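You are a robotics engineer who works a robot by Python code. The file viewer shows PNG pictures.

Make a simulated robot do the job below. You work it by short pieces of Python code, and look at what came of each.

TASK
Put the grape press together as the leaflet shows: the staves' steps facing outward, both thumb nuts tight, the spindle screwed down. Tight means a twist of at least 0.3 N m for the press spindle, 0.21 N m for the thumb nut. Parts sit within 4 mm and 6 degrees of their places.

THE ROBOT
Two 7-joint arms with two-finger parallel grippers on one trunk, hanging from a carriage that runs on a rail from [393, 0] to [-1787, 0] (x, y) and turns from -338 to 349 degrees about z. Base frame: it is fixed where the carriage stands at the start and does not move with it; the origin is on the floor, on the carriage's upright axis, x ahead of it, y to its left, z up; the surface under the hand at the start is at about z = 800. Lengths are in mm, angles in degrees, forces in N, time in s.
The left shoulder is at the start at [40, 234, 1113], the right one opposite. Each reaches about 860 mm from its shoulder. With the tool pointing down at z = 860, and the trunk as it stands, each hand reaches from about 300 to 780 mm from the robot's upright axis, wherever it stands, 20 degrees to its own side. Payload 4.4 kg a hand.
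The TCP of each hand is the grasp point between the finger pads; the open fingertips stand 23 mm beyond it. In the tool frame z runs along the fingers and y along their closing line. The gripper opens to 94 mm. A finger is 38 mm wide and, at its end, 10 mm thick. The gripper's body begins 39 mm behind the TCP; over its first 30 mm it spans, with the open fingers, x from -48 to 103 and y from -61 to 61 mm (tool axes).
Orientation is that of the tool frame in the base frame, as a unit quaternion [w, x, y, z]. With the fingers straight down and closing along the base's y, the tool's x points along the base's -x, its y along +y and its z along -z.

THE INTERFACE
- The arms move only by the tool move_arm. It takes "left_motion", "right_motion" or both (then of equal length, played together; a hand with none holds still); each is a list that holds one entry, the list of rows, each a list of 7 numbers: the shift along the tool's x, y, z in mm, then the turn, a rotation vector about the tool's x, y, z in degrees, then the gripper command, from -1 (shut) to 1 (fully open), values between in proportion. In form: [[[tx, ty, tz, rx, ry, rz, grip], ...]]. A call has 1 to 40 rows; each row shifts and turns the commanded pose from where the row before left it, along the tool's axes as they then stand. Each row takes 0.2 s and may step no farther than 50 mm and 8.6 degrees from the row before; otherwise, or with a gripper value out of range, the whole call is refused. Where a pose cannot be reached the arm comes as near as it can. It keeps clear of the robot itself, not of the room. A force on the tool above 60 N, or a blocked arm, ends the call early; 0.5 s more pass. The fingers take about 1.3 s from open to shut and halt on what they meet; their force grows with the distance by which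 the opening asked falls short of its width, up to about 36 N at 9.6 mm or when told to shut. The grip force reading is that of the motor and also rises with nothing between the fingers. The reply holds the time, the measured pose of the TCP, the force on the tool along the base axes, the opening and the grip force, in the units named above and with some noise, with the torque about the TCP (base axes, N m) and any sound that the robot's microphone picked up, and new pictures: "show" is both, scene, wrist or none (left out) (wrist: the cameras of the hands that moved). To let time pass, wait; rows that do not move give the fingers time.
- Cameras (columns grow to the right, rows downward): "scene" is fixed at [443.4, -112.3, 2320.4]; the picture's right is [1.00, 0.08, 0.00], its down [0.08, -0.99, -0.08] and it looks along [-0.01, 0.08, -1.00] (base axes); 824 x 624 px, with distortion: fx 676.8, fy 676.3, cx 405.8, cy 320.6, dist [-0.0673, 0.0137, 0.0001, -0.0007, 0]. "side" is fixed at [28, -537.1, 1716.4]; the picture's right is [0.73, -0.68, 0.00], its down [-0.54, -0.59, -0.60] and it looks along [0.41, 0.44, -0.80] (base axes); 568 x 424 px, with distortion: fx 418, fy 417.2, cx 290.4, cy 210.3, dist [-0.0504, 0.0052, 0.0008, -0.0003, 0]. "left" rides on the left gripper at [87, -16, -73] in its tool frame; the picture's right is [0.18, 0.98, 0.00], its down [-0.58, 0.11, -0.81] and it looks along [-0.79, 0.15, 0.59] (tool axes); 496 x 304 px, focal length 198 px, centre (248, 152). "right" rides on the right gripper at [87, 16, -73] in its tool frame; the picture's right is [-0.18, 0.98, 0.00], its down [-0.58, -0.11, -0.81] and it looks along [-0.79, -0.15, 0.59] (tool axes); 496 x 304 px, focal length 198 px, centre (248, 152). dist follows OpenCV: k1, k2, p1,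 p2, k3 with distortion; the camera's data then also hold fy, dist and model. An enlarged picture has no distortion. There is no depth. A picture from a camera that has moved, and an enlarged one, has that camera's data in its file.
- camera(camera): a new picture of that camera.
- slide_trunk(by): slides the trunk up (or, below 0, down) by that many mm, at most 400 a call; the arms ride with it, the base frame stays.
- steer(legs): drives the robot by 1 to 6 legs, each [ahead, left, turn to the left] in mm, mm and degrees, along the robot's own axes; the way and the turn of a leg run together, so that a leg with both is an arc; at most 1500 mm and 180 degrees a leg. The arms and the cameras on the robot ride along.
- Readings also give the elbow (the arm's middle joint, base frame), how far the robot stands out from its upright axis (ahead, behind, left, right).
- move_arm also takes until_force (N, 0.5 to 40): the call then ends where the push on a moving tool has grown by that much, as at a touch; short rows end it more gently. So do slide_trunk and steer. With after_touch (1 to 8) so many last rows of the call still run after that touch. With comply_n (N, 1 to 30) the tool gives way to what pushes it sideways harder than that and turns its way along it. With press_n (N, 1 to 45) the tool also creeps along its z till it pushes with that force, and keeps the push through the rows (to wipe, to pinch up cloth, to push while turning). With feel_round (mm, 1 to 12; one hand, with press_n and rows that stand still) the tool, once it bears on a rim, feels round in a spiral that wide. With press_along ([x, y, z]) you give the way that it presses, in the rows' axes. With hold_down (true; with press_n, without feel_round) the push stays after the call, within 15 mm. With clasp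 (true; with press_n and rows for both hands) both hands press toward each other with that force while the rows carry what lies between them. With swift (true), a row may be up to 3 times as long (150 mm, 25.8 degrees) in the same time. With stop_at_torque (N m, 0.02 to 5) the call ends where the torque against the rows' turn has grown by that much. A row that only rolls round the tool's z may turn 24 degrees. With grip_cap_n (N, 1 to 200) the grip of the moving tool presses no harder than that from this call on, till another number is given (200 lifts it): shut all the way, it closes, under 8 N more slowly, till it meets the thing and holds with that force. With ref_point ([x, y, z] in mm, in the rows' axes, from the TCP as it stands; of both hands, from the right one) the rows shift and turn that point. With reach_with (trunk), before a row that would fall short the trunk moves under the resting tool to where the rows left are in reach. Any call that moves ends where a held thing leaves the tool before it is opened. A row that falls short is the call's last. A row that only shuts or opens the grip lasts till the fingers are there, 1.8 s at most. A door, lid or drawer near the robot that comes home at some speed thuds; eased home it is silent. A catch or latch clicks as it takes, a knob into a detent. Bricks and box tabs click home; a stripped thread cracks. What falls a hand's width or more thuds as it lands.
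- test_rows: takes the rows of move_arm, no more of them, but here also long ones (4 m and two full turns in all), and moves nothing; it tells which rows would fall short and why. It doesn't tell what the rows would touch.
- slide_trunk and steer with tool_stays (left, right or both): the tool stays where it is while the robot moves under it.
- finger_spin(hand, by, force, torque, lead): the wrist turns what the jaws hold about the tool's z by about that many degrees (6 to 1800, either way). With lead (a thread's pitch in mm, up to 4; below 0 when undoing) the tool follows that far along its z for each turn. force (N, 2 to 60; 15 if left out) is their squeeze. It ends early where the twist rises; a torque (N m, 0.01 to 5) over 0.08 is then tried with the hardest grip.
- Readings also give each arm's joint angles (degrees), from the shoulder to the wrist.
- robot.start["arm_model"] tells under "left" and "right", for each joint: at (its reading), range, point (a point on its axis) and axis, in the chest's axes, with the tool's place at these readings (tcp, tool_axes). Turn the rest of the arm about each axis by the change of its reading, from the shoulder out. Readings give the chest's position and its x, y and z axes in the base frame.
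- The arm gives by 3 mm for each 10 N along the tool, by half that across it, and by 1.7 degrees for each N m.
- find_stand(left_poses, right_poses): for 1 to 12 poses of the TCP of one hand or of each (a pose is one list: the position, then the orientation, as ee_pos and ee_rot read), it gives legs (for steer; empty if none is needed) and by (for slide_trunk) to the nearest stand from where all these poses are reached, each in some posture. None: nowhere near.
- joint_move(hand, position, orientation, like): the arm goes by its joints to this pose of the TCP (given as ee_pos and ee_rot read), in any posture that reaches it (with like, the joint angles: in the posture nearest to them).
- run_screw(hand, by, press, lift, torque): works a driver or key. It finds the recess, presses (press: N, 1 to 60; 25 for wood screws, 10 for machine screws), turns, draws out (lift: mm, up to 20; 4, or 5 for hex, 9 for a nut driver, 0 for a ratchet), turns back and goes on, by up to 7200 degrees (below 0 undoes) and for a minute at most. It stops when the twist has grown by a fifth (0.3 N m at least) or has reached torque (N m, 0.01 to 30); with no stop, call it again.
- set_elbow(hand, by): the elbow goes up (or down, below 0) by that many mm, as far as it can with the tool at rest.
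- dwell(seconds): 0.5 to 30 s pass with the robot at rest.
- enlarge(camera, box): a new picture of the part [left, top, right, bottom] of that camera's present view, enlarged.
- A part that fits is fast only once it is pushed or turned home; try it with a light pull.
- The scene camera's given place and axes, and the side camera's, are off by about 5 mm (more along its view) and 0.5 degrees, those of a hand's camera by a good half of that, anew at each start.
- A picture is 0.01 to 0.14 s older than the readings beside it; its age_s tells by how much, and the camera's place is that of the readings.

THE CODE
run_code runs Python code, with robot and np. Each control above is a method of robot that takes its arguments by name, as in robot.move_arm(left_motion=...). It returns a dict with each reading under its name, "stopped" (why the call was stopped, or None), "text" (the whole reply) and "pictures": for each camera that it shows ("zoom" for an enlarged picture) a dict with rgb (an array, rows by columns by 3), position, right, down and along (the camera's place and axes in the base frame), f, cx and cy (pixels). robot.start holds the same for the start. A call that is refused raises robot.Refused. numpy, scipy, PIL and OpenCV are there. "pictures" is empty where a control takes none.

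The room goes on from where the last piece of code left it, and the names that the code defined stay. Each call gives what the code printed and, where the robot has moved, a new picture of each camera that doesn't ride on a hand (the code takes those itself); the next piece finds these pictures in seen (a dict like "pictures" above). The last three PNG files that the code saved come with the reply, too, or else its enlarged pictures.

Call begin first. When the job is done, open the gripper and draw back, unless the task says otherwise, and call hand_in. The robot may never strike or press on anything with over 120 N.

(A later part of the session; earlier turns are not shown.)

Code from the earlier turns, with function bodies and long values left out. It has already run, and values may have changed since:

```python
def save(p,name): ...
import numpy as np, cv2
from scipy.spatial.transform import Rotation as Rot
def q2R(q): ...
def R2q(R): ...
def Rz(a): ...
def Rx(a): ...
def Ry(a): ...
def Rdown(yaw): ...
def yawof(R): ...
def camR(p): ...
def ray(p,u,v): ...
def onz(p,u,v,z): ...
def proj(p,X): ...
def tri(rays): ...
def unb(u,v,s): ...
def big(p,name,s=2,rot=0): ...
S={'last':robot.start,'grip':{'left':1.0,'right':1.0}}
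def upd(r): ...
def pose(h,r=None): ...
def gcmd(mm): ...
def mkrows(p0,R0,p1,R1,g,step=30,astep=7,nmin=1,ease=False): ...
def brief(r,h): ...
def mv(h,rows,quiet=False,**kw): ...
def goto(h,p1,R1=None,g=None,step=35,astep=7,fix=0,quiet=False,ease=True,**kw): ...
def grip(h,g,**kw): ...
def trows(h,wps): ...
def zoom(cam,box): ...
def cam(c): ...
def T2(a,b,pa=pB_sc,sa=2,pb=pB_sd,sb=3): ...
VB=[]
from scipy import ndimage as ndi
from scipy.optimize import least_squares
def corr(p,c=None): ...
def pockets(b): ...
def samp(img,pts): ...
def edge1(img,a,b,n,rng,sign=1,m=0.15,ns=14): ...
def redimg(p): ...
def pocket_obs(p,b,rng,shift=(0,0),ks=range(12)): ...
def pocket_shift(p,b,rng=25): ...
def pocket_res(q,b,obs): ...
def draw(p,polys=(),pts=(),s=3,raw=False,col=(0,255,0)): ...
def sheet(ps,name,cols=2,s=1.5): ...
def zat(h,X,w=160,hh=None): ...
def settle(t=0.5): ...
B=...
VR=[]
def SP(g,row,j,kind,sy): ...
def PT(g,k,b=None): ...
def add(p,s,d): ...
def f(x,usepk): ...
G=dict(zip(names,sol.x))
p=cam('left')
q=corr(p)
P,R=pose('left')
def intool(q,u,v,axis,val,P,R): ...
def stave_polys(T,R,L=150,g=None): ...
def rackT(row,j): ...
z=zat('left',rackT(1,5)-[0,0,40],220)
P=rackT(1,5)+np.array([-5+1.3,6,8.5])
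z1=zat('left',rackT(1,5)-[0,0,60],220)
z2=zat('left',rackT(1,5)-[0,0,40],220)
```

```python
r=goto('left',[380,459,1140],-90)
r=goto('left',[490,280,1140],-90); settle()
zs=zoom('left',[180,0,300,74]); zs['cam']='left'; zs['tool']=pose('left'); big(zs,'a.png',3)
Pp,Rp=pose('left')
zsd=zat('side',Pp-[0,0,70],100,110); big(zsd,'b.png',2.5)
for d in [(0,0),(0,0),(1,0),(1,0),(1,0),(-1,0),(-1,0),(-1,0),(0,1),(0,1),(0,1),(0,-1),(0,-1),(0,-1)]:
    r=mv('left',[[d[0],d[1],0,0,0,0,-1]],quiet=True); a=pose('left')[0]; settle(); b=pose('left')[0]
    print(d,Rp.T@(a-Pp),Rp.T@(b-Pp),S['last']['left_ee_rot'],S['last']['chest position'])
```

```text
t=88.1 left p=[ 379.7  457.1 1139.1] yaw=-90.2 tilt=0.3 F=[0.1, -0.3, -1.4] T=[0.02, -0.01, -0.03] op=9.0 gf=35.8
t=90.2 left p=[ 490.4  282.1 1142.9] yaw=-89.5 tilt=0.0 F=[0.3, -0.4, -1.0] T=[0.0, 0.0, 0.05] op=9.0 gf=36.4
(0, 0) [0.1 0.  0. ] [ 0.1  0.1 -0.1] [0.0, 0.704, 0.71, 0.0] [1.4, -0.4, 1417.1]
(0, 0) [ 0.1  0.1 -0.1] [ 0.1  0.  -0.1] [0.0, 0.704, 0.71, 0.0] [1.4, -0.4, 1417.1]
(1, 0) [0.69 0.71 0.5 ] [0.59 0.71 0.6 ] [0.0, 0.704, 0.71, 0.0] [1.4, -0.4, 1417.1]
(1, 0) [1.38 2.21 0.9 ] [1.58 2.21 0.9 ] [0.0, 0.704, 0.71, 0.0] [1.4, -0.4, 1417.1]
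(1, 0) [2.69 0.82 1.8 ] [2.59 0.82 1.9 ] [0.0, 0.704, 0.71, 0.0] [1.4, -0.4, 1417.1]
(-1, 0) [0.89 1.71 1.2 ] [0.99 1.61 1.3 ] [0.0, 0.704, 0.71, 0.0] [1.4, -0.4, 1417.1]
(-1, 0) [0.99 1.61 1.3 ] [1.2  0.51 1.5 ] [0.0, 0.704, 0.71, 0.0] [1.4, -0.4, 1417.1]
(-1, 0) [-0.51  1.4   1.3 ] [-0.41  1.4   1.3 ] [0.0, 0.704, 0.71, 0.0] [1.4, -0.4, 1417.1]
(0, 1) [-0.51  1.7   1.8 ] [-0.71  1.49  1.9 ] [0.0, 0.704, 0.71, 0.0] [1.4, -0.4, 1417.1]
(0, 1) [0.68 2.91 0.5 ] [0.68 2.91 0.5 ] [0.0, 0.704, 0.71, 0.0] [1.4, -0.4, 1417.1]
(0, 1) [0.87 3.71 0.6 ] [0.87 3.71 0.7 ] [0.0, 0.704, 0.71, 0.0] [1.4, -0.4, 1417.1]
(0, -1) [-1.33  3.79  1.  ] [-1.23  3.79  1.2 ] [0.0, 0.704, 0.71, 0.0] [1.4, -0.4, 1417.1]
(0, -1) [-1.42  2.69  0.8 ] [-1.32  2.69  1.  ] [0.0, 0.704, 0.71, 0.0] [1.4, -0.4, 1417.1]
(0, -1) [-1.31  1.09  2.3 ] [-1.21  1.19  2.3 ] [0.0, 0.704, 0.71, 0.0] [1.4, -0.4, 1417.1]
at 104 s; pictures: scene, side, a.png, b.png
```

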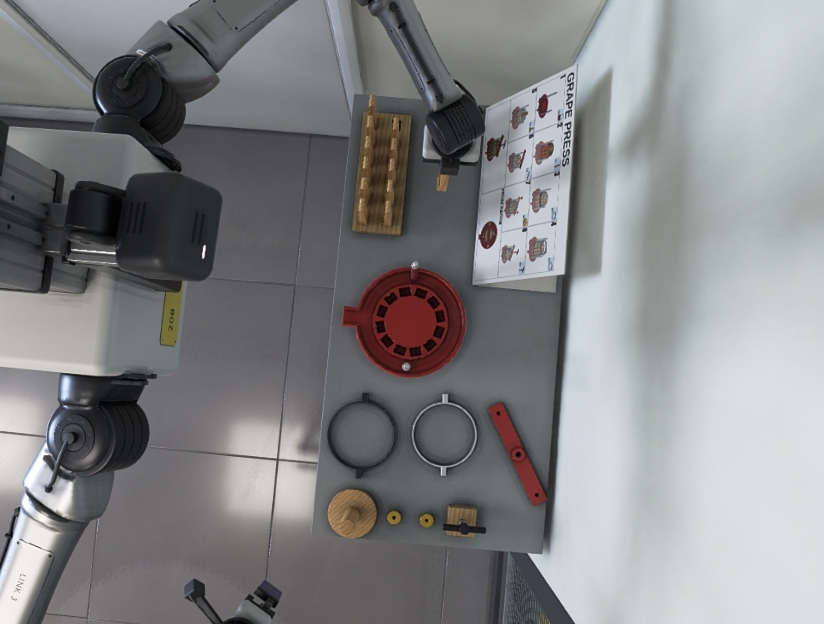

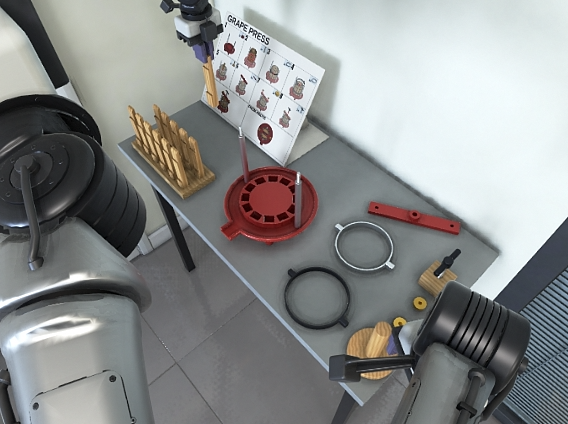

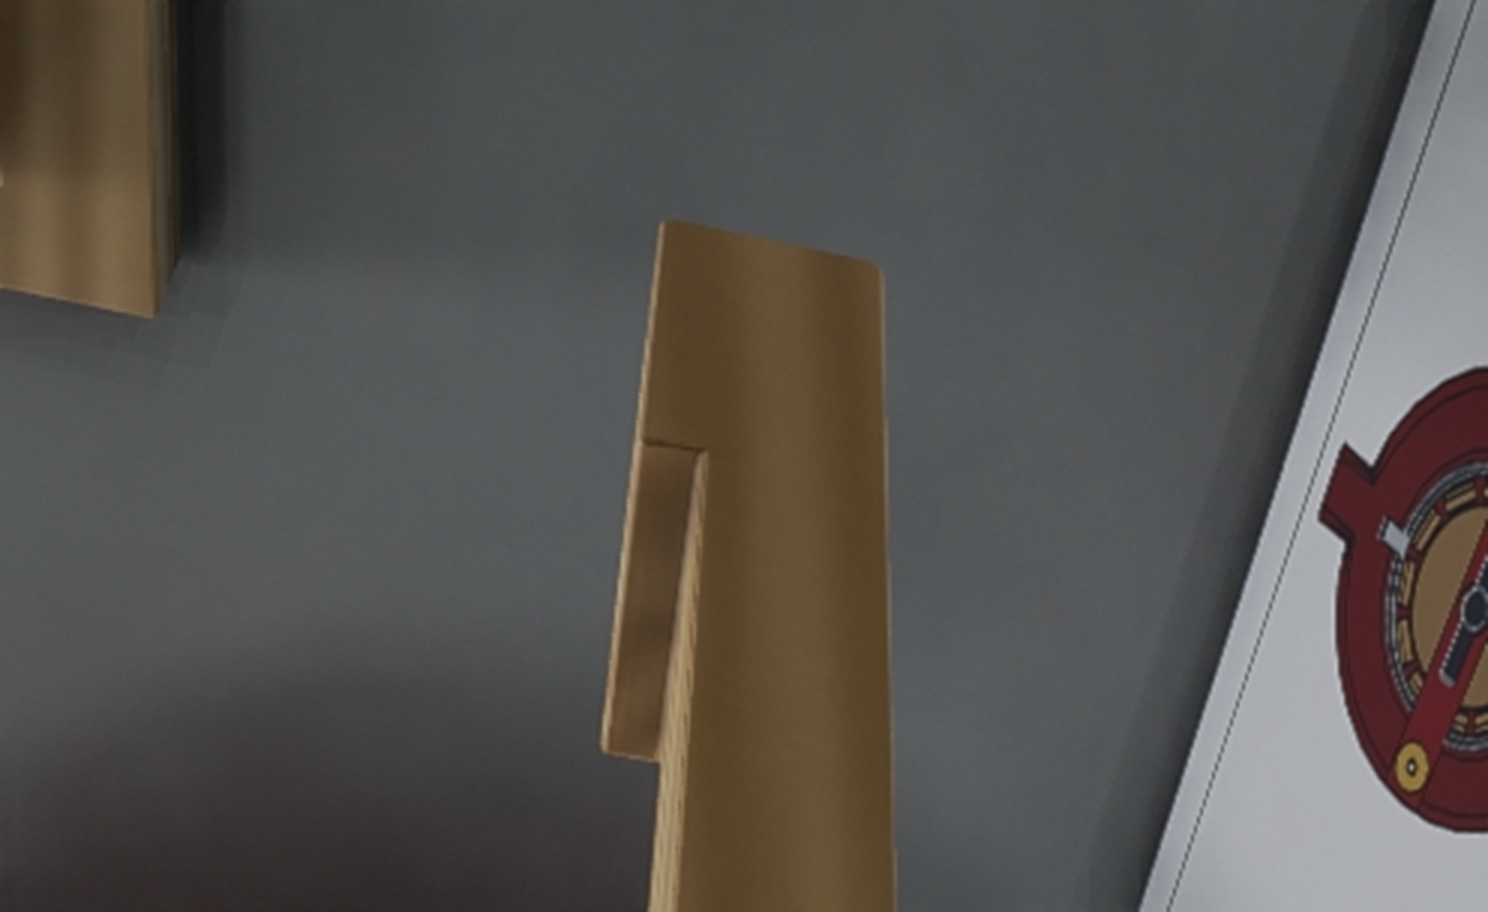

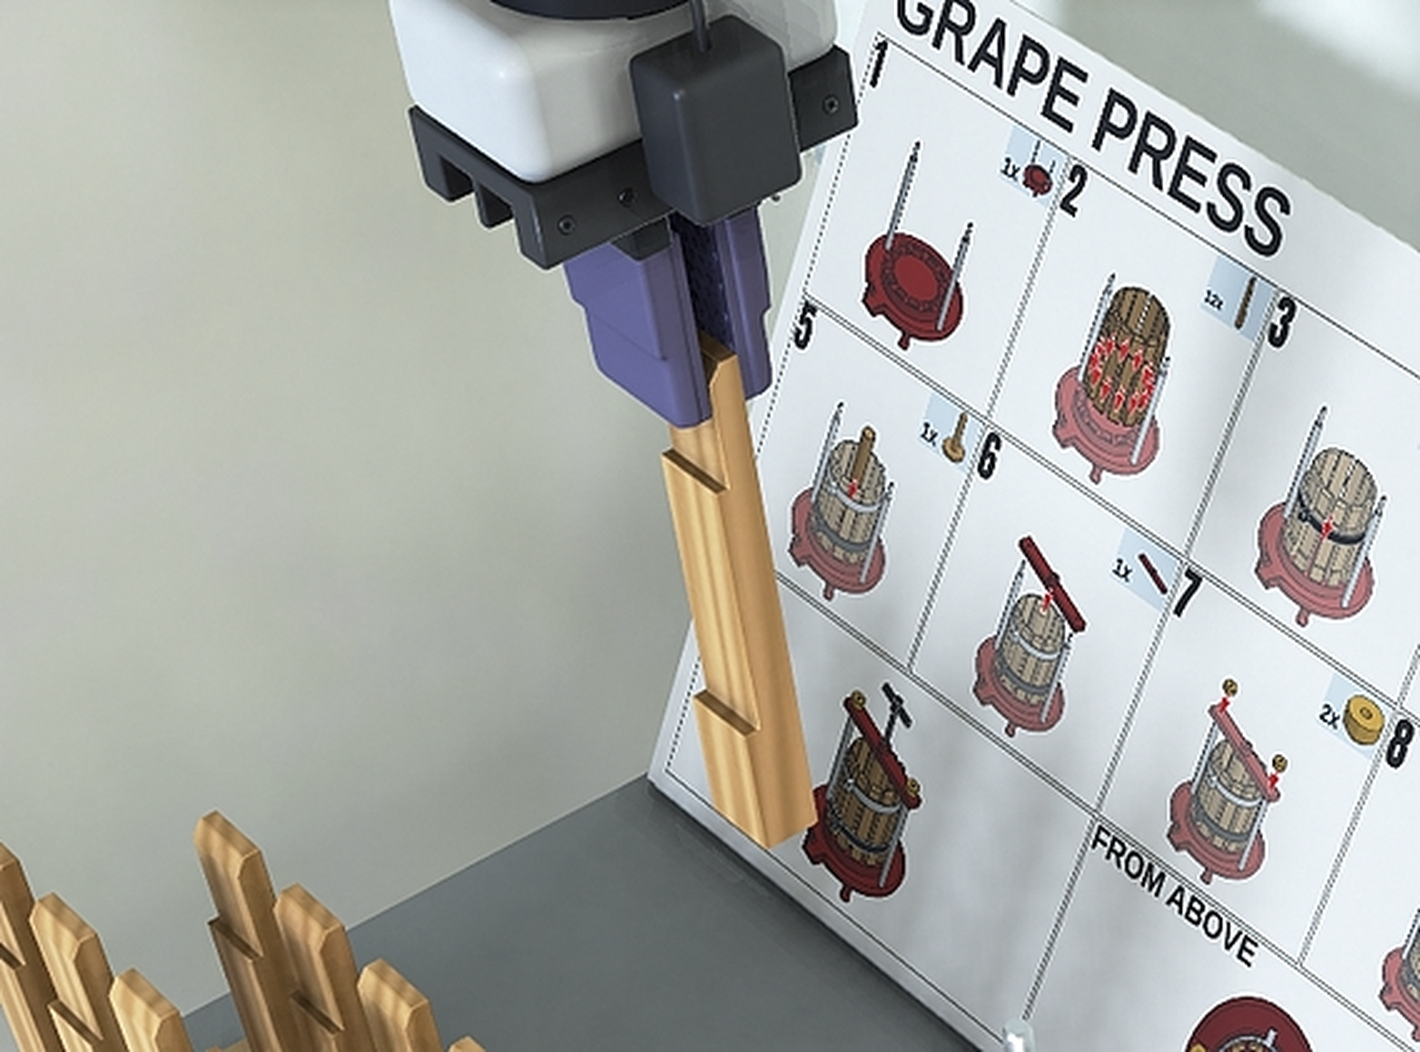

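```python
def tcam(p):
    """picture in tool frame (rigid, noise free)"""
    h=p['cam']; q=dict(p); q['position']=CT[h][0]; q['right'],q['down'],q['along']=CT[h][1]; return corr(q)
# nominal camera mount in tool frame, averaged over views
A=[(p['tool'][1].T@(p['position']-p['tool'][0]),camR(p)@p['tool'][1]) for p in VB[1:]+VR]
U,_,Vt=np.linalg.svd(np.mean([a[1] for a in A],0)); CT={'left':(np.median([a[0] for a in A],0),U@Vt)}
print(CT, np.std([a[0] for a in A],0))
R0s=np.array([[0,-1,0],[-1,0,0],[0,0,-1.]]) # cols: outward=-y, tangential=-x, up=-z
def spt(x,t,s,h): return x[:3]+Rot.from_rotvec(np.radians(x[3:6])).as_matrix()@R0s@np.array([t,s*12,-h])
wp=[((18,-1,'L'),(665,218)),((0,-1,'L'),(884,267)),((18,-1,109.2),(643,438)),((13.6,-1,109.2),(707,451)),((18,1,109.2),(601,751))]
sp=[((18,1,'L'),(772,849)),((0,1,'L'),(816,824)),((18,-1,'L'),(716,810)),((18,1,109.2),(748,737)),((18,-1,109.2),(695,699)),((13.6,1,34),(718,493)),((13.6,-1,34),(662,456)),((0,1,0),(736,352))]
def f(x):
    out=[]; L=x[6]
    for (t,s,h),uv in wp: out+=list(proj(tcam(zs),spt(x,t,s,L if h=='L' else h))[0]-unb(*uv,3))
    for (t,s,h),uv in sp: out+=list(proj(corr(zsd),Pp+x[7:10]+Rp@spt(x,t,s,L if h=='L' else h))[0]-unb(*uv,2.5))
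    return np.r_[out,x[7:10]/1.5,x[3:6]/1.0,(x[:3]-[-6,4.5,8.7])/1.5]
sol=least_squares(f,np.array([-6,5,8.5,0,0,0,150,0,0,0.])); print(sol.x,sol.fun)
x=sol.x; print('bottom centre',spt(x,9,0,x[6]))
```

```text
{'left': (array([ 87.47, -16.55, -73.5 ]), array([[ 0.18,  0.98, -0.  ],
       [-0.58,  0.11, -0.81],
       [-0.79,  0.15,  0.59]]))} [0.99 1.64 0.7 ]
[ -6.2    4.73   7.92  -0.13   0.02   0.47 148.67  -0.03  -1.62  -1.75] [ 0.76  0.48 -1.45 -0.12  0.31  0.41 -1.24  0.18  1.62 -1.14 -1.54  0.59  1.27 -0.54  1.03  0.18 -0.61 -0.18  0.27 -1.01 -1.09 -0.01 -0.04 -1.14  0.45  1.42
 -0.02 -1.08 -1.16 -0.13  0.02  0.47 -0.13  0.15 -0.52]
bottom centre [ -6.07  -3.94 156.6 ]
at 104 s; pictures: none, as the robot has not moved
```

```python
print(np.array([a[0] for a in A]))
CT['left']=(np.array([87.47,-16.55,-73.5]),CT['left'][1])
def pcen(th,b=None):
    b=B if b is None else b; a=np.radians(th+b[3]); return b[:3]+66*np.array([np.cos(a),np.sin(a),0])
foot=np.array([-6.07,-3.94,157.3])
th=135; Rt=Rdown(th+90+B[3])
Pt=pcen(th)+[0,0,15]-Rt@foot
r=goto('left',[470,200,1225],-110)
r=goto('left',[Pt[0],Pt[1],1225],Rt)
r=goto('left',Pt+[0,0,20],Rt)
r=goto('left',Pt,Rt); settle()
def wz(box=[150,0,330,110]):
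    z=zoom('left',box); z['cam']='left'; z['tool']=pose('left'); return z
z=wz([130,0,370,147]); draw(z,pockets(B),s=3).save('a.png')
zsd=zat('side',pcen(th),80,60); draw(zsd,pockets(B),s=2.5).save('b.png')
```

```text
[[ 86.9  -14.4  -73.25]
 [ 88.68 -16.16 -73.74]
 [ 89.44 -16.55 -73.5 ]
 [ 88.86 -19.02 -72.35]
 [ 86.72 -18.93 -73.31]
 [ 86.28 -17.45 -74.28]
 [ 86.06 -18.17 -73.91]
 [ 87.17 -16.82 -74.05]
 [ 87.29 -17.   -72.7 ]
 [ 87.65 -16.86 -73.55]
 [ 87.92 -15.77 -72.16]
 [ 87.09 -14.31 -73.06]
 [ 87.98 -14.77 -73.19]
 [ 88.32 -15.86 -73.72]
 [ 87.47 -12.67 -74.3 ]
 [ 86.84 -15.27 -73.12]
 [ 87.22 -14.2  -72.33]
 [ 87.81 -14.2  -73.91]
 [ 87.95 -17.06 -73.95]
 [ 90.19 -17.06 -73.  ]
 [ 87.32 -17.75 -75.01]]
t=106.2 left p=[ 469.9  201.1 1227. ] yaw=-110.5 tilt=0.3 F=[0.4, -0.4, 0.0] T=[-0.04, 0.0, -0.03] op=9.0 gf=36.1
t=108.1 left p=[ 408.4   50.2 1224.5] yaw=-134.8 tilt=0.2 F=[0.0, -0.2, -0.5] T=[0.02, 0.01, -0.02] op=9.0 gf=36.4
t=109.9 left p=[ 406.4   48.9 1058.4] yaw=-135.2 tilt=0.4 F=[0.1, -0.8, -0.5] T=[-0.05, 0.02, 0.03] op=9.0 gf=35.8
t=110.6 left p=[ 408.4   49.4 1036.5] yaw=-135.2 tilt=0.5 F=[0.0, 0.1, -0.8] T=[-0.01, 0.0, 0.04] op=9.0 gf=35.6
at 111 s; pictures: scene, side, a.png, b.png
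```

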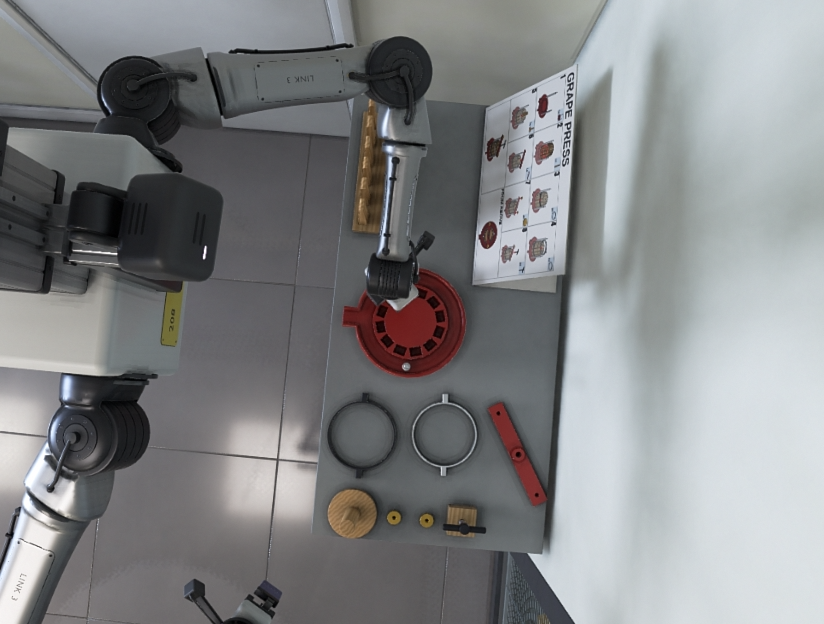

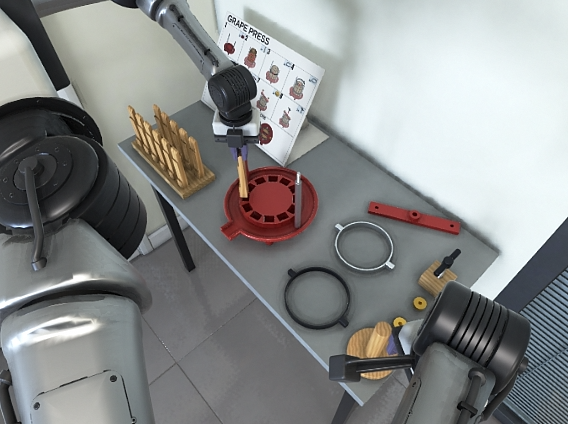

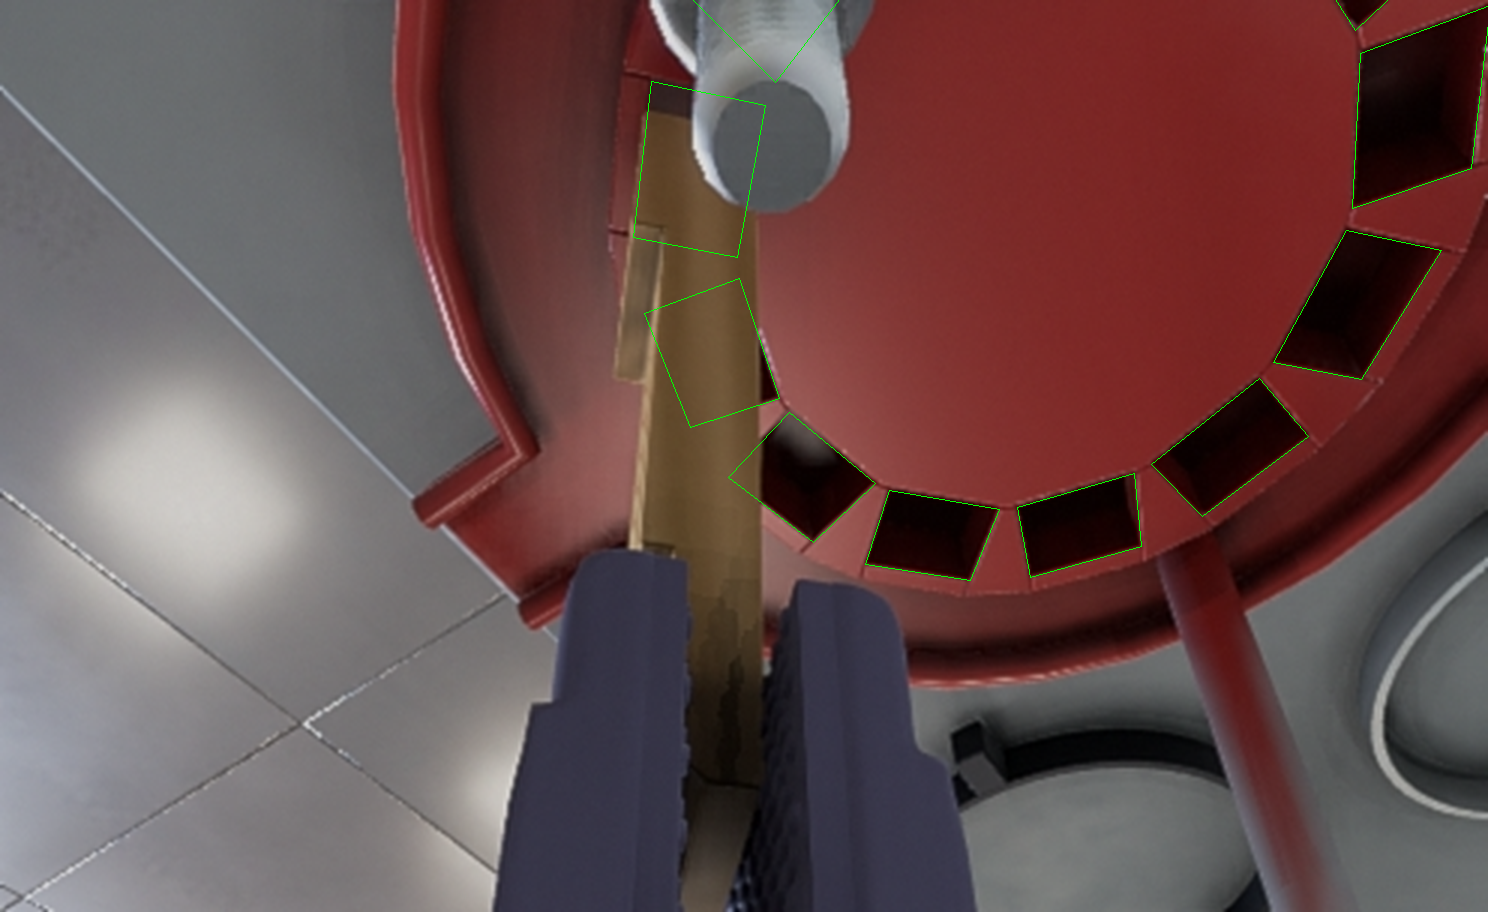

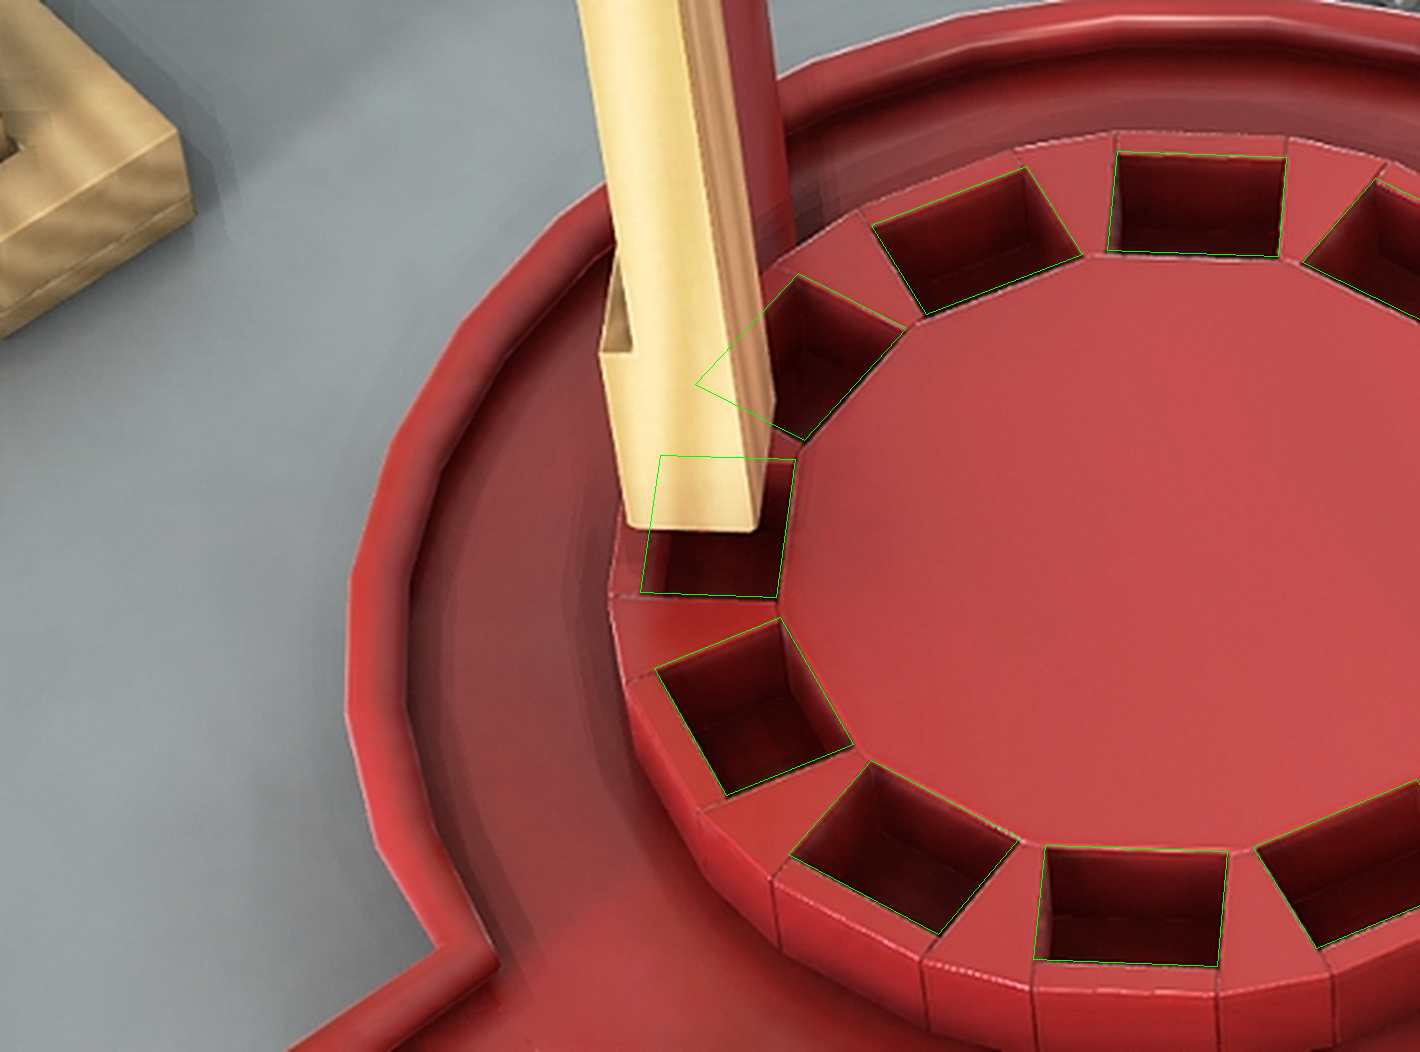

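```python
def goodobs(p,obs):
    a=p['rgb'].astype(float); out=[]
    for k,j,pt,n in obs:
        o=np.array([samp(a[...,c],(pt+2.5*n)[None])[0] for c in range(3)]); i=np.array([samp(a[...,c],(pt-2.5*n)[None])[0] for c in range(3)])
        # outside: red (G~B), inside: dark red
        if o[0]>1.25*o[1] and o[1]-o[2]<0.12*o[0] and i[0]<0.8*o[0] and i[1]-i[2]<10 and i[2]<i[0]+6: out.append((k,j,pt,n))
    return out
def locate(p,ks=range(12),verbose=False):
    """shift d (base frame) to add to the camera's position so that the pockets fit"""
    q=corr(p); d=np.zeros(3)
    for rng in (6,2.5):
        pp=dict(p); pp['position']=np.array(p['position'])+d
        o=goodobs(p,pocket_obs(pp,B,rng,ks=ks))
        def f(x):
            qq=dict(q); qq['position']=q['position']+x; return np.r_[pocket_res(qq,B,o),x/2.0*0.3]
        s=least_squares(f,d,loss='cauchy',f_scale=0.5); d=s.x
    return d,len(o),float(np.median(np.abs(s.fun[:-3]))) if len(o) else 9
def vistool(p,d):
    R=CT[p['cam']][1].T@camR(p); R=R.T  # tool axes
    return np.array(p['position'])+d-R@CT[p['cam']][0],R
P0,R0=pose('left'); ref=None
for dd in [(0,0),(1,0),(1,0),(1,0),(-1,0),(-1,0),(-1,0),(0,1),(0,1),(0,1),(0,-1),(0,-1),(0,-1)]:
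    r=mv('left',[[dd[0],dd[1],0,0,0,0,-1]],quiet=True); settle(); z=wz([130,0,370,147]); d,n,e=locate(z)
    Pv,Rv=vistool(z,d); Pc,_=vistool(z,0*d)
    print(dd,'read',R0.T@(pose('left')[0]-P0),'cam',R0.T@(Pc-P0),'vis',R0.T@(Pv-P0),n,round(e,2))
```

```text
(0, 0) read [ 0.    0.14 -0.1 ] cam [ 0.25 -2.1  -0.5 ] vis [ 0.09 -1.87 -0.8 ] 22 0.08
(1, 0) read [ 0.91 -0.78  0.71] cam [ 1.67 -2.69 -0.19] vis [ 1.23 -1.85 -0.6 ] 22 0.09
(1, 0) read [ 0.91 -0.78  0.71] cam [ 1.67 -2.7  -0.19] vis [ 1.23 -1.86 -0.58] 22 0.09
(1, 0) read [ 2.67 -1.    1.32] cam [ 3.52 -1.93 -0.09] vis [ 2.36 -1.98 -0.56] 23 0.08
(-1, 0) read [ 2.67 -1.    1.32] cam [ 3.51 -1.94 -0.09] vis [ 2.37 -1.99 -0.57] 23 0.08
(-1, 0) read [ 1.41 -1.84 -0.59] cam [ 1.95 -1.73 -1.54] vis [ 1.2  -2.18 -1.3 ] 22 0.07
(-1, 0) read [-0.42 -0.56 -1.1 ] cam [ 0.15 -0.6  -1.71] vis [-0.26 -2.21 -1.04] 22 0.07
(0, 1) read [ 0.15  0.99 -0.4 ] cam [-0.18 -0.72  0.34] vis [ 0.49 -1.61 -0.9 ] 22 0.06
(0, 1) read [ 0.01  2.12 -0.5 ] cam [ 1.44  1.25 -0.25] vis [ 0.42  0.27 -0.78] 23 0.1
(0, 1) read [0.29 2.26 0.1 ] cam [ 0.15  1.24 -0.51] vis [-0.27  0.67 -0.72] 23 0.08
(0, -1) read [-0.06  2.62  0.4 ] cam [ 0.73  0.76 -0.98] vis [ 0.47 -0.09 -0.45] 22 0.07
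(0, -1) read [-0.21  0.92  0.1 ] cam [ 0.39 -0.87 -0.76] vis [-0.32 -0.94 -0.27] 21 0.07
(0, -1) read [0.5 1.2 0.3] cam [-0.17 -0.52  0.23] vis [ 0.12 -1.67 -0.11] 22 0.06
at 123 s; pictures: scene, side, 227_zoom.png, 230_zoom.png, 233_zoom.png
```

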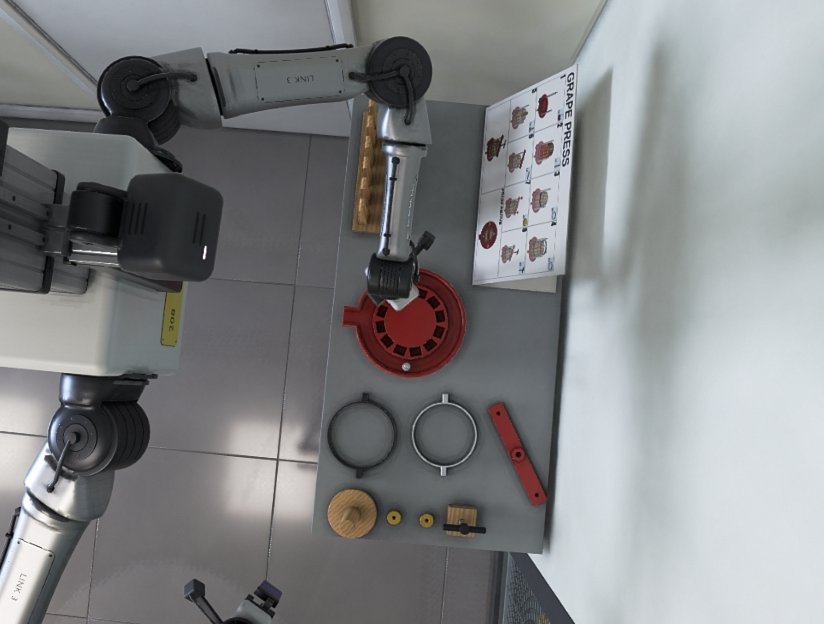

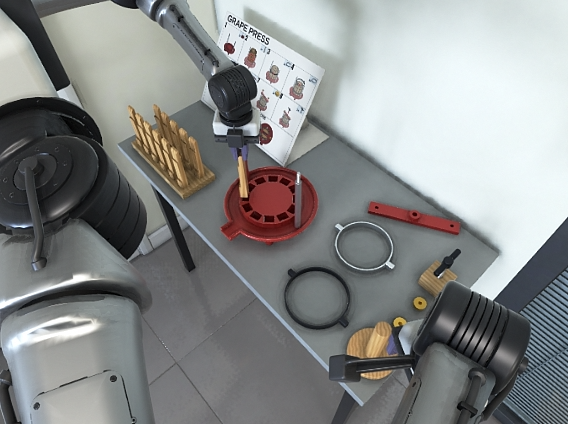

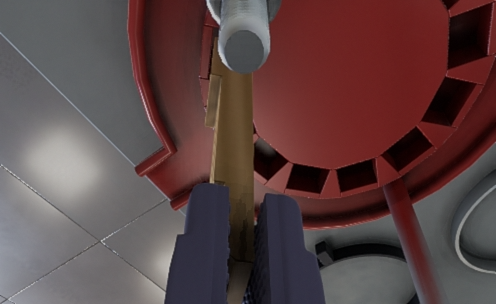

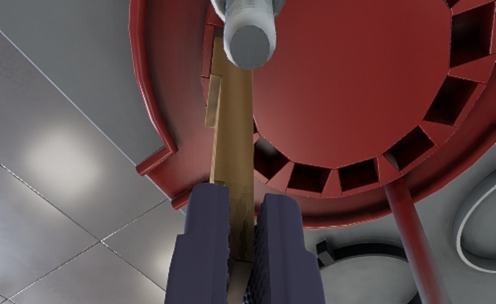

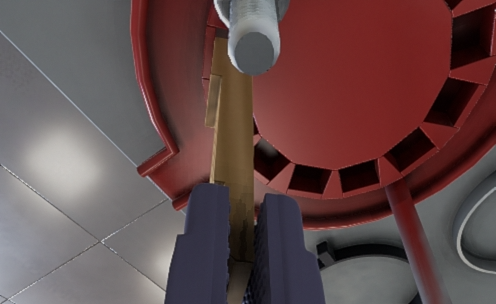

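```python
def woodimg(p):
    a=p['rgb'].astype(float); return ndi.gaussian_filter((a[...,1]-a[...,2])/(a[...,1]+a[...,2]+10)*300,0.5)
def footfit(p,zf=157.3,x0=-6.0,y0=-4.0,show=None):
    """foot centre of held stave in the tool frame, from silhouette"""
    q=tcam(p); img=woodimg(p); x=np.array([x0,y0])
    def segs(x):
        c=lambda dx,dy,dz:np.array([x[0]+dx,x[1]+dy,zf+dz])
        return [(c(12,-8,0),c(12,8,0)),(c(12,9,0),c(12,9,-35)),(c(12,-9,0),c(12,-9,-35))]
    for rng in (22,5):
        obs=[]; cen=proj(q,[x[0]+12,x[1],zf-20])[0]
        for i,(A_,B_) in enumerate(segs(x)):
            a,b=proj(q,[A_,B_]); n=np.array([b[1]-a[1],a[0]-b[0]]); n/=np.linalg.norm(n)
            if n@(cen-(a+b)/2)<0: n=-n
            e=edge1(img,a,b,n,rng,m=0.25)
            if e: obs.append((i,e[0],n))
        def f(x):
            sg=segs(x); return [n@(pt-proj(q,sg[i][0])[0]) for i,pt,n in obs]
        s=least_squares(f,x); x=s.x
    return np.array([x[0],x[1],zf]),s.fun
foot,res=footfit(zs); print(foot,res)
def rel(h,d,step=10,g=None,quiet=True,dR=None,**kw):
    P,R=pose(h); R1=R if dR is None else dR@R
    return mv(h,mkrows(P,R,P+np.array(d,float),R1,S['grip'][h] if g is None else g,step),quiet=quiet,**kw)
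def footerr(th,foot,box=[130,0,370,147]):
    z=wz(box); d,n,e=locate(z); Pv,Rv=vistool(z,d)
    return Pv+Rv@foot-pcen(th),n,e,z,Rv
for i in range(5):
    err,n,e,z,Rv=footerr(th,foot); print(err,n,round(e,2),yawof(Rv))
    if np.abs(err[:2]).max()<0.35 and err[2]<8: break
    rel('left',[-err[0],-err[1],5-err[2]]); settle()
z0=pose('left')[0][2]; h0=err[2]
r=rel('left',[0,0,-h0-10],step=2,until_force=3,quiet=False); settle()
err,n,e,z,Rv=footerr(th,foot); print(err,n,e)
zsd=zat('side',pcen(th),80,60); big(zsd,'a.png',2); big(z,'b.png',2.5)
```

```text
[ -6.16  -4.   157.3 ] [ 0.09 -0.51 -0.48]
[ 0.18  2.13 14.04] 22 0.06 -135.17962289955094
[-0.45  0.63  5.51] 21 0.08 -135.2318905181444
[-0.02 -0.23  5.28] 20 0.09 -135.2272559385649
t=126.8 left p=[ 407.4   46.5 1023. ] yaw=-135.2 tilt=0.5 F=[-0.1, 0.5, -0.5] T=[-0.01, 0.0, 0.0] op=9.0 gf=36.1 STOP:stopped in row 4 (left hand): the force on the tool changed by as much as was asked; the commanded pose now lies on the row's line, as far along as the tool got
[-0.28 -0.47  1.02] 20 0.06253492352455352
at 127 s; pictures: scene, side, a.png, b.png
```

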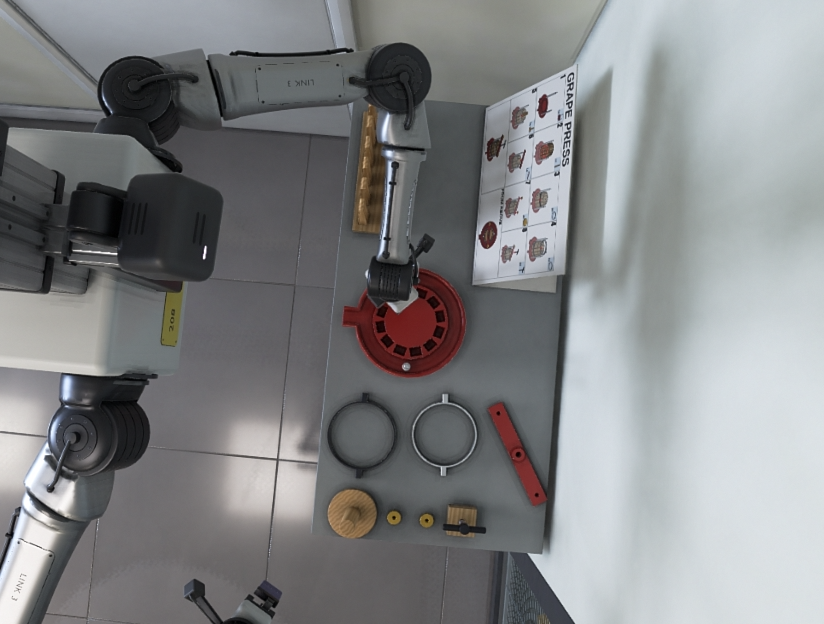

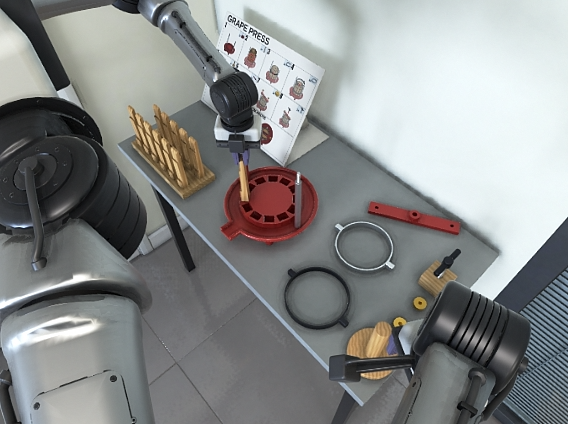

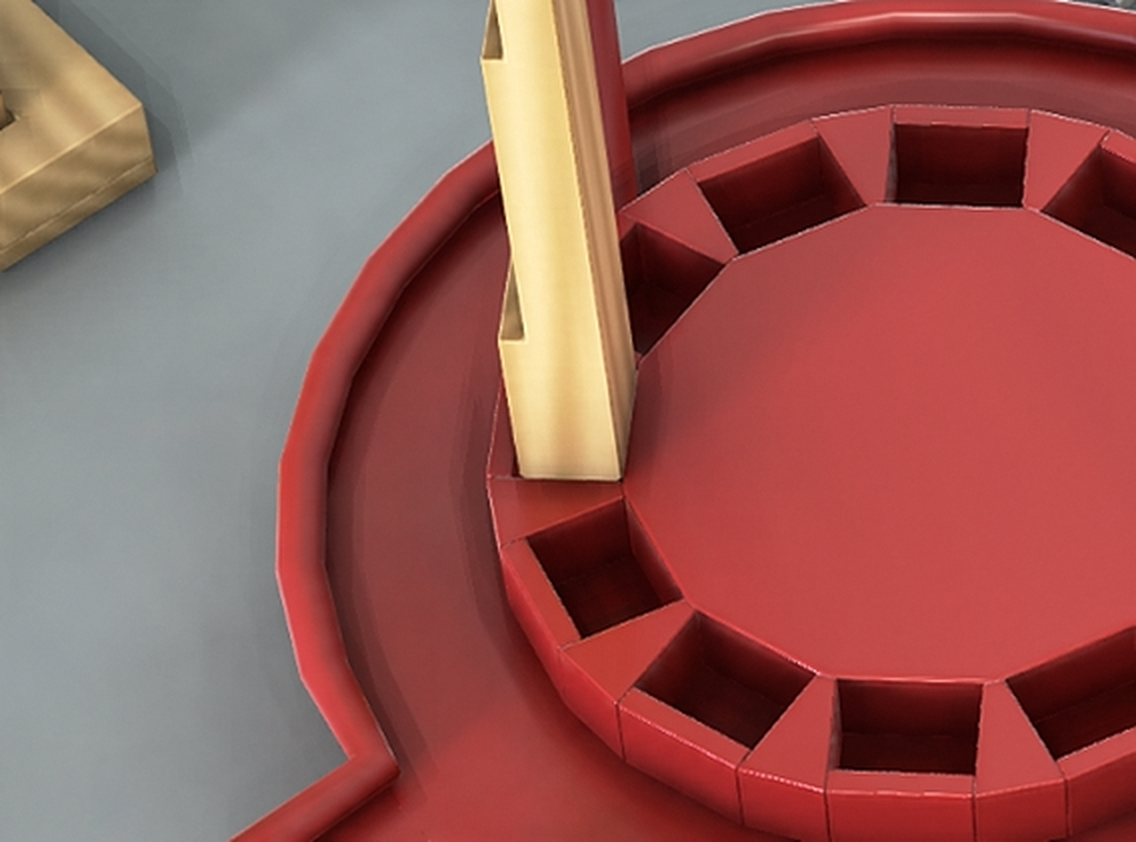

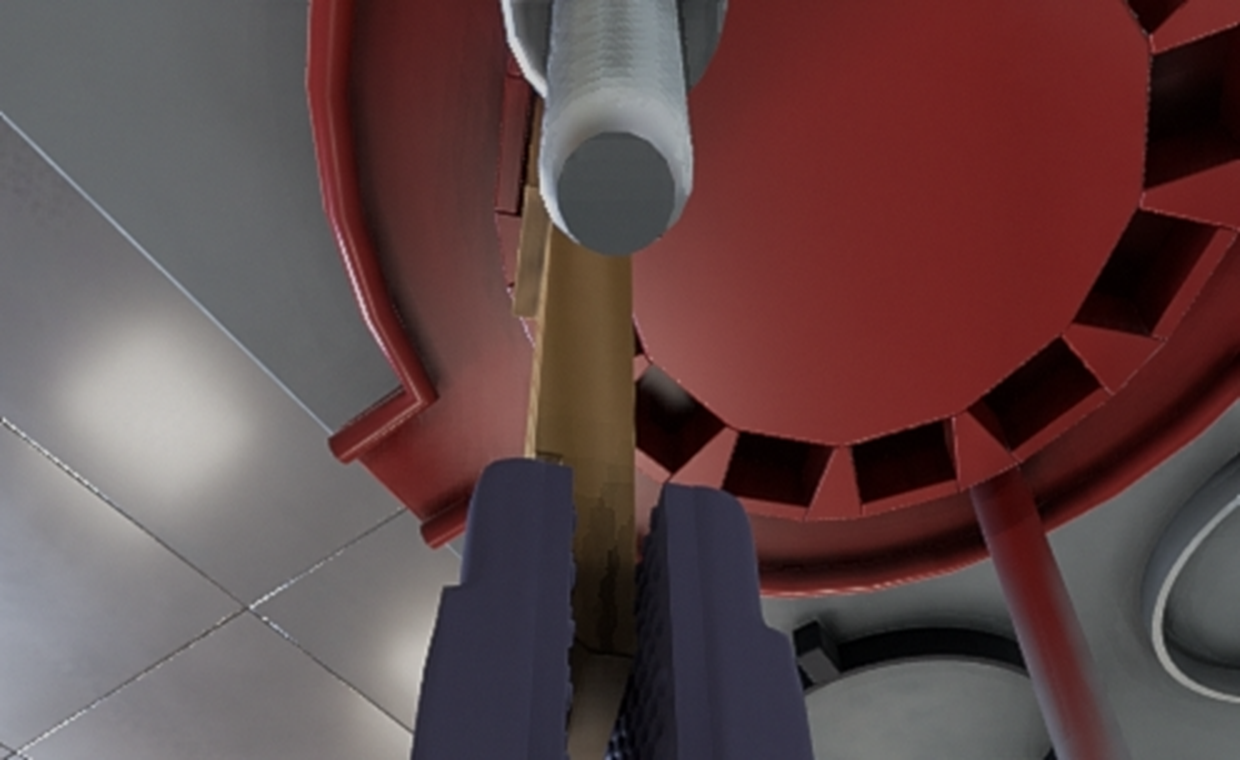

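```python
foot,res=footfit(zs,zf=158.3); foot[0]-=0.2; print(foot)
rel('left',[0,0,3]); settle()
for i in range(5):
    err,n,e,z,Rv=footerr(th,foot); print(err,n,round(e,2),yawof(Rv))
    if np.abs(err[:2]).max()<0.3 and err[2]<8: break
    rel('left',[-err[0],-err[1],0]); settle()
h0=err[2]
r=rel('left',[0,0,-h0-8],step=2,until_force=3,quiet=False); settle()
err,n,e,z,Rv=footerr(th,foot); print(err,n,e)
zsd=zat('side',pcen(th),70,52); big(zsd,'a.png',2)
```

```text
[ -6.72  -3.95 158.3 ]
[-0.36 -0.74  2.94] 20 0.09 -135.2409521650462
[0.37 0.33 2.81] 20 0.06 -135.1267595676754
[-0.58  0.25  2.42] 21 0.07 -135.21719037825636
[ 0.3  -0.76  2.44] 20 0.05 -135.1419077212725
[0.21 0.33 3.33] 20 0.05 -135.09953090557127
t=134.7 left p=[ 408.1   47.5 1014.8] yaw=-135.2 tilt=0.5 F=[-0.3, 0.0, -0.6] T=[0.01, 0.0, -0.01] op=9.0 gf=36.1
[-0.33 -0.12 -8.07] 19 0.052086587128488245
at 135 s; pictures: scene, side, a.png
```

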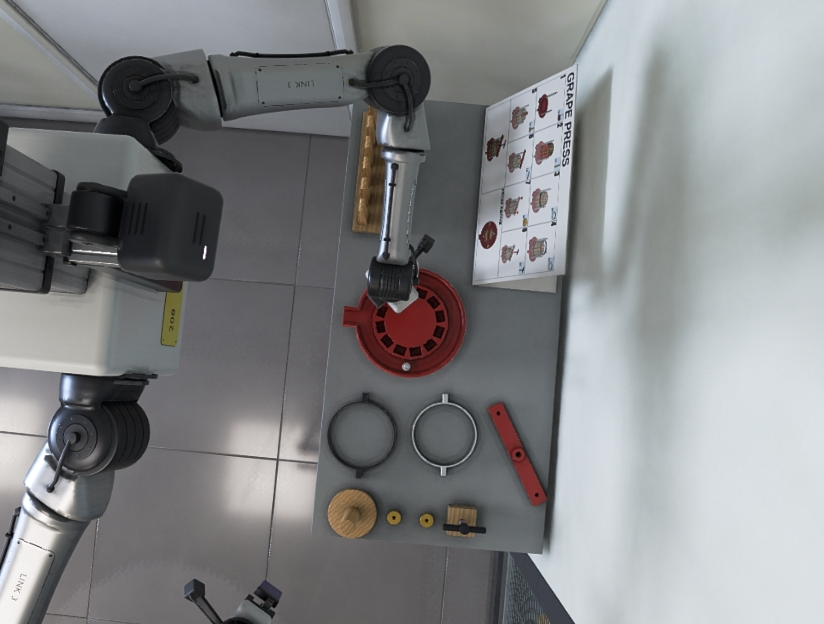

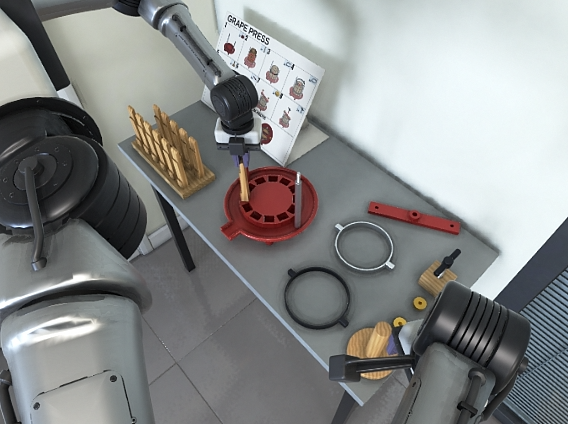

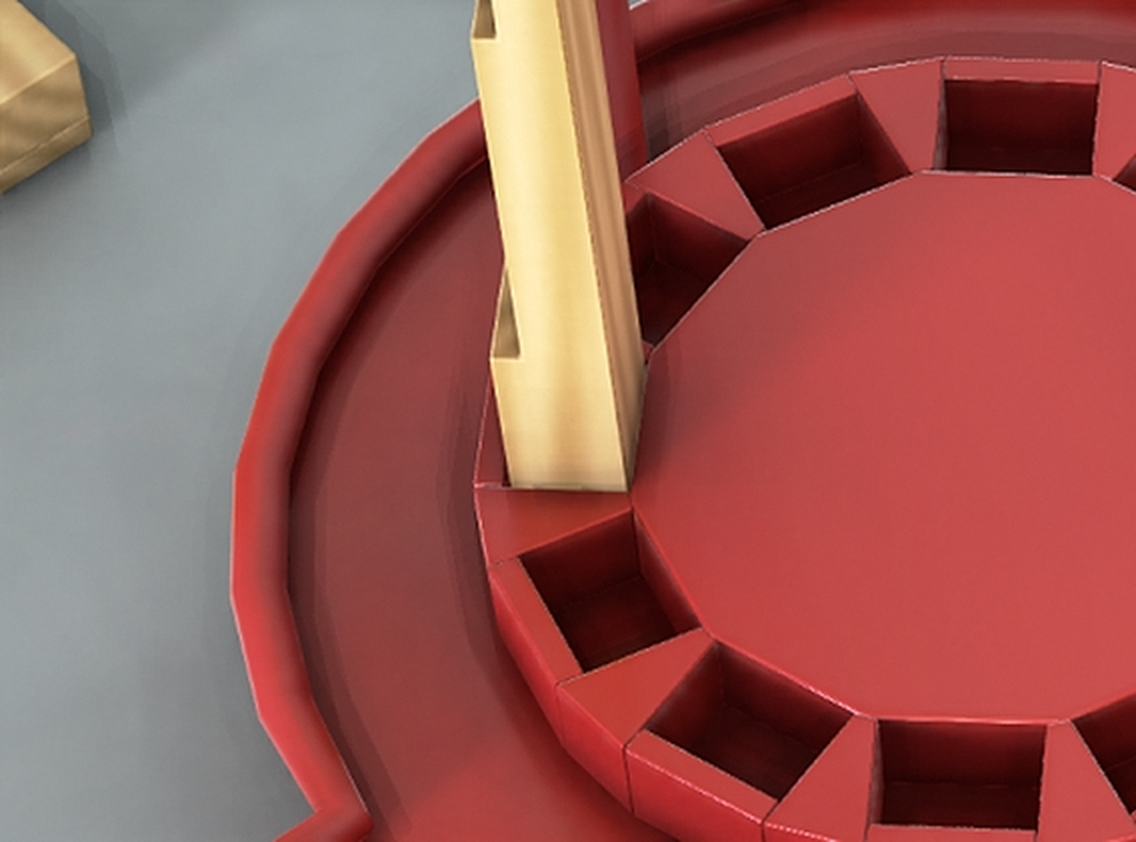

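```python
r=rel('left',[0,0,-16],step=2,until_force=3,quiet=False); settle()
err,n,e,z,Rv=footerr(th,foot); print(err,n,e)
if err[2]<-14:
    grip('left',gcmd(19)); settle()
    rel('left',[0,0,30],step=8,quiet=False); settle()
    z=wz([130,0,370,147]); big(z,'b.png',2.5)
    zsd=zat('side',pcen(th)+[0,0,70],130,100); big(zsd,'a.png',2)
```

```text
t=137.1 left p=[ 408.    48.7 1005. ] yaw=-135.2 tilt=0.5 F=[0.1, 0.2, 0.0] T=[-0.01, -0.01, 0.0] op=9.0 gf=35.8 STOP:stopped in row 7 (left hand): the force on the tool changed by as much as was asked; the commanded pose now lies on the row's line, as far along as the tool got
[ -0.67  -0.07 -18.26] 15 0.04533430508687844
t=138.3 left p=[ 408.    48.7 1004.9] yaw=-135.2 tilt=0.5 F=[0.3, -0.3, -0.3] T=[-0.03, -0.02, -0.02] op=18.7 gf=0.0
t=140.3 left p=[ 408.5   47.7 1036.3] yaw=-135.2 tilt=0.5 F=[-0.1, 0.5, -0.4] T=[0.0, 0.05, 0.02] op=18.7 gf=0.0
at 141 s; pictures: scene, side, b.png, a.png
```

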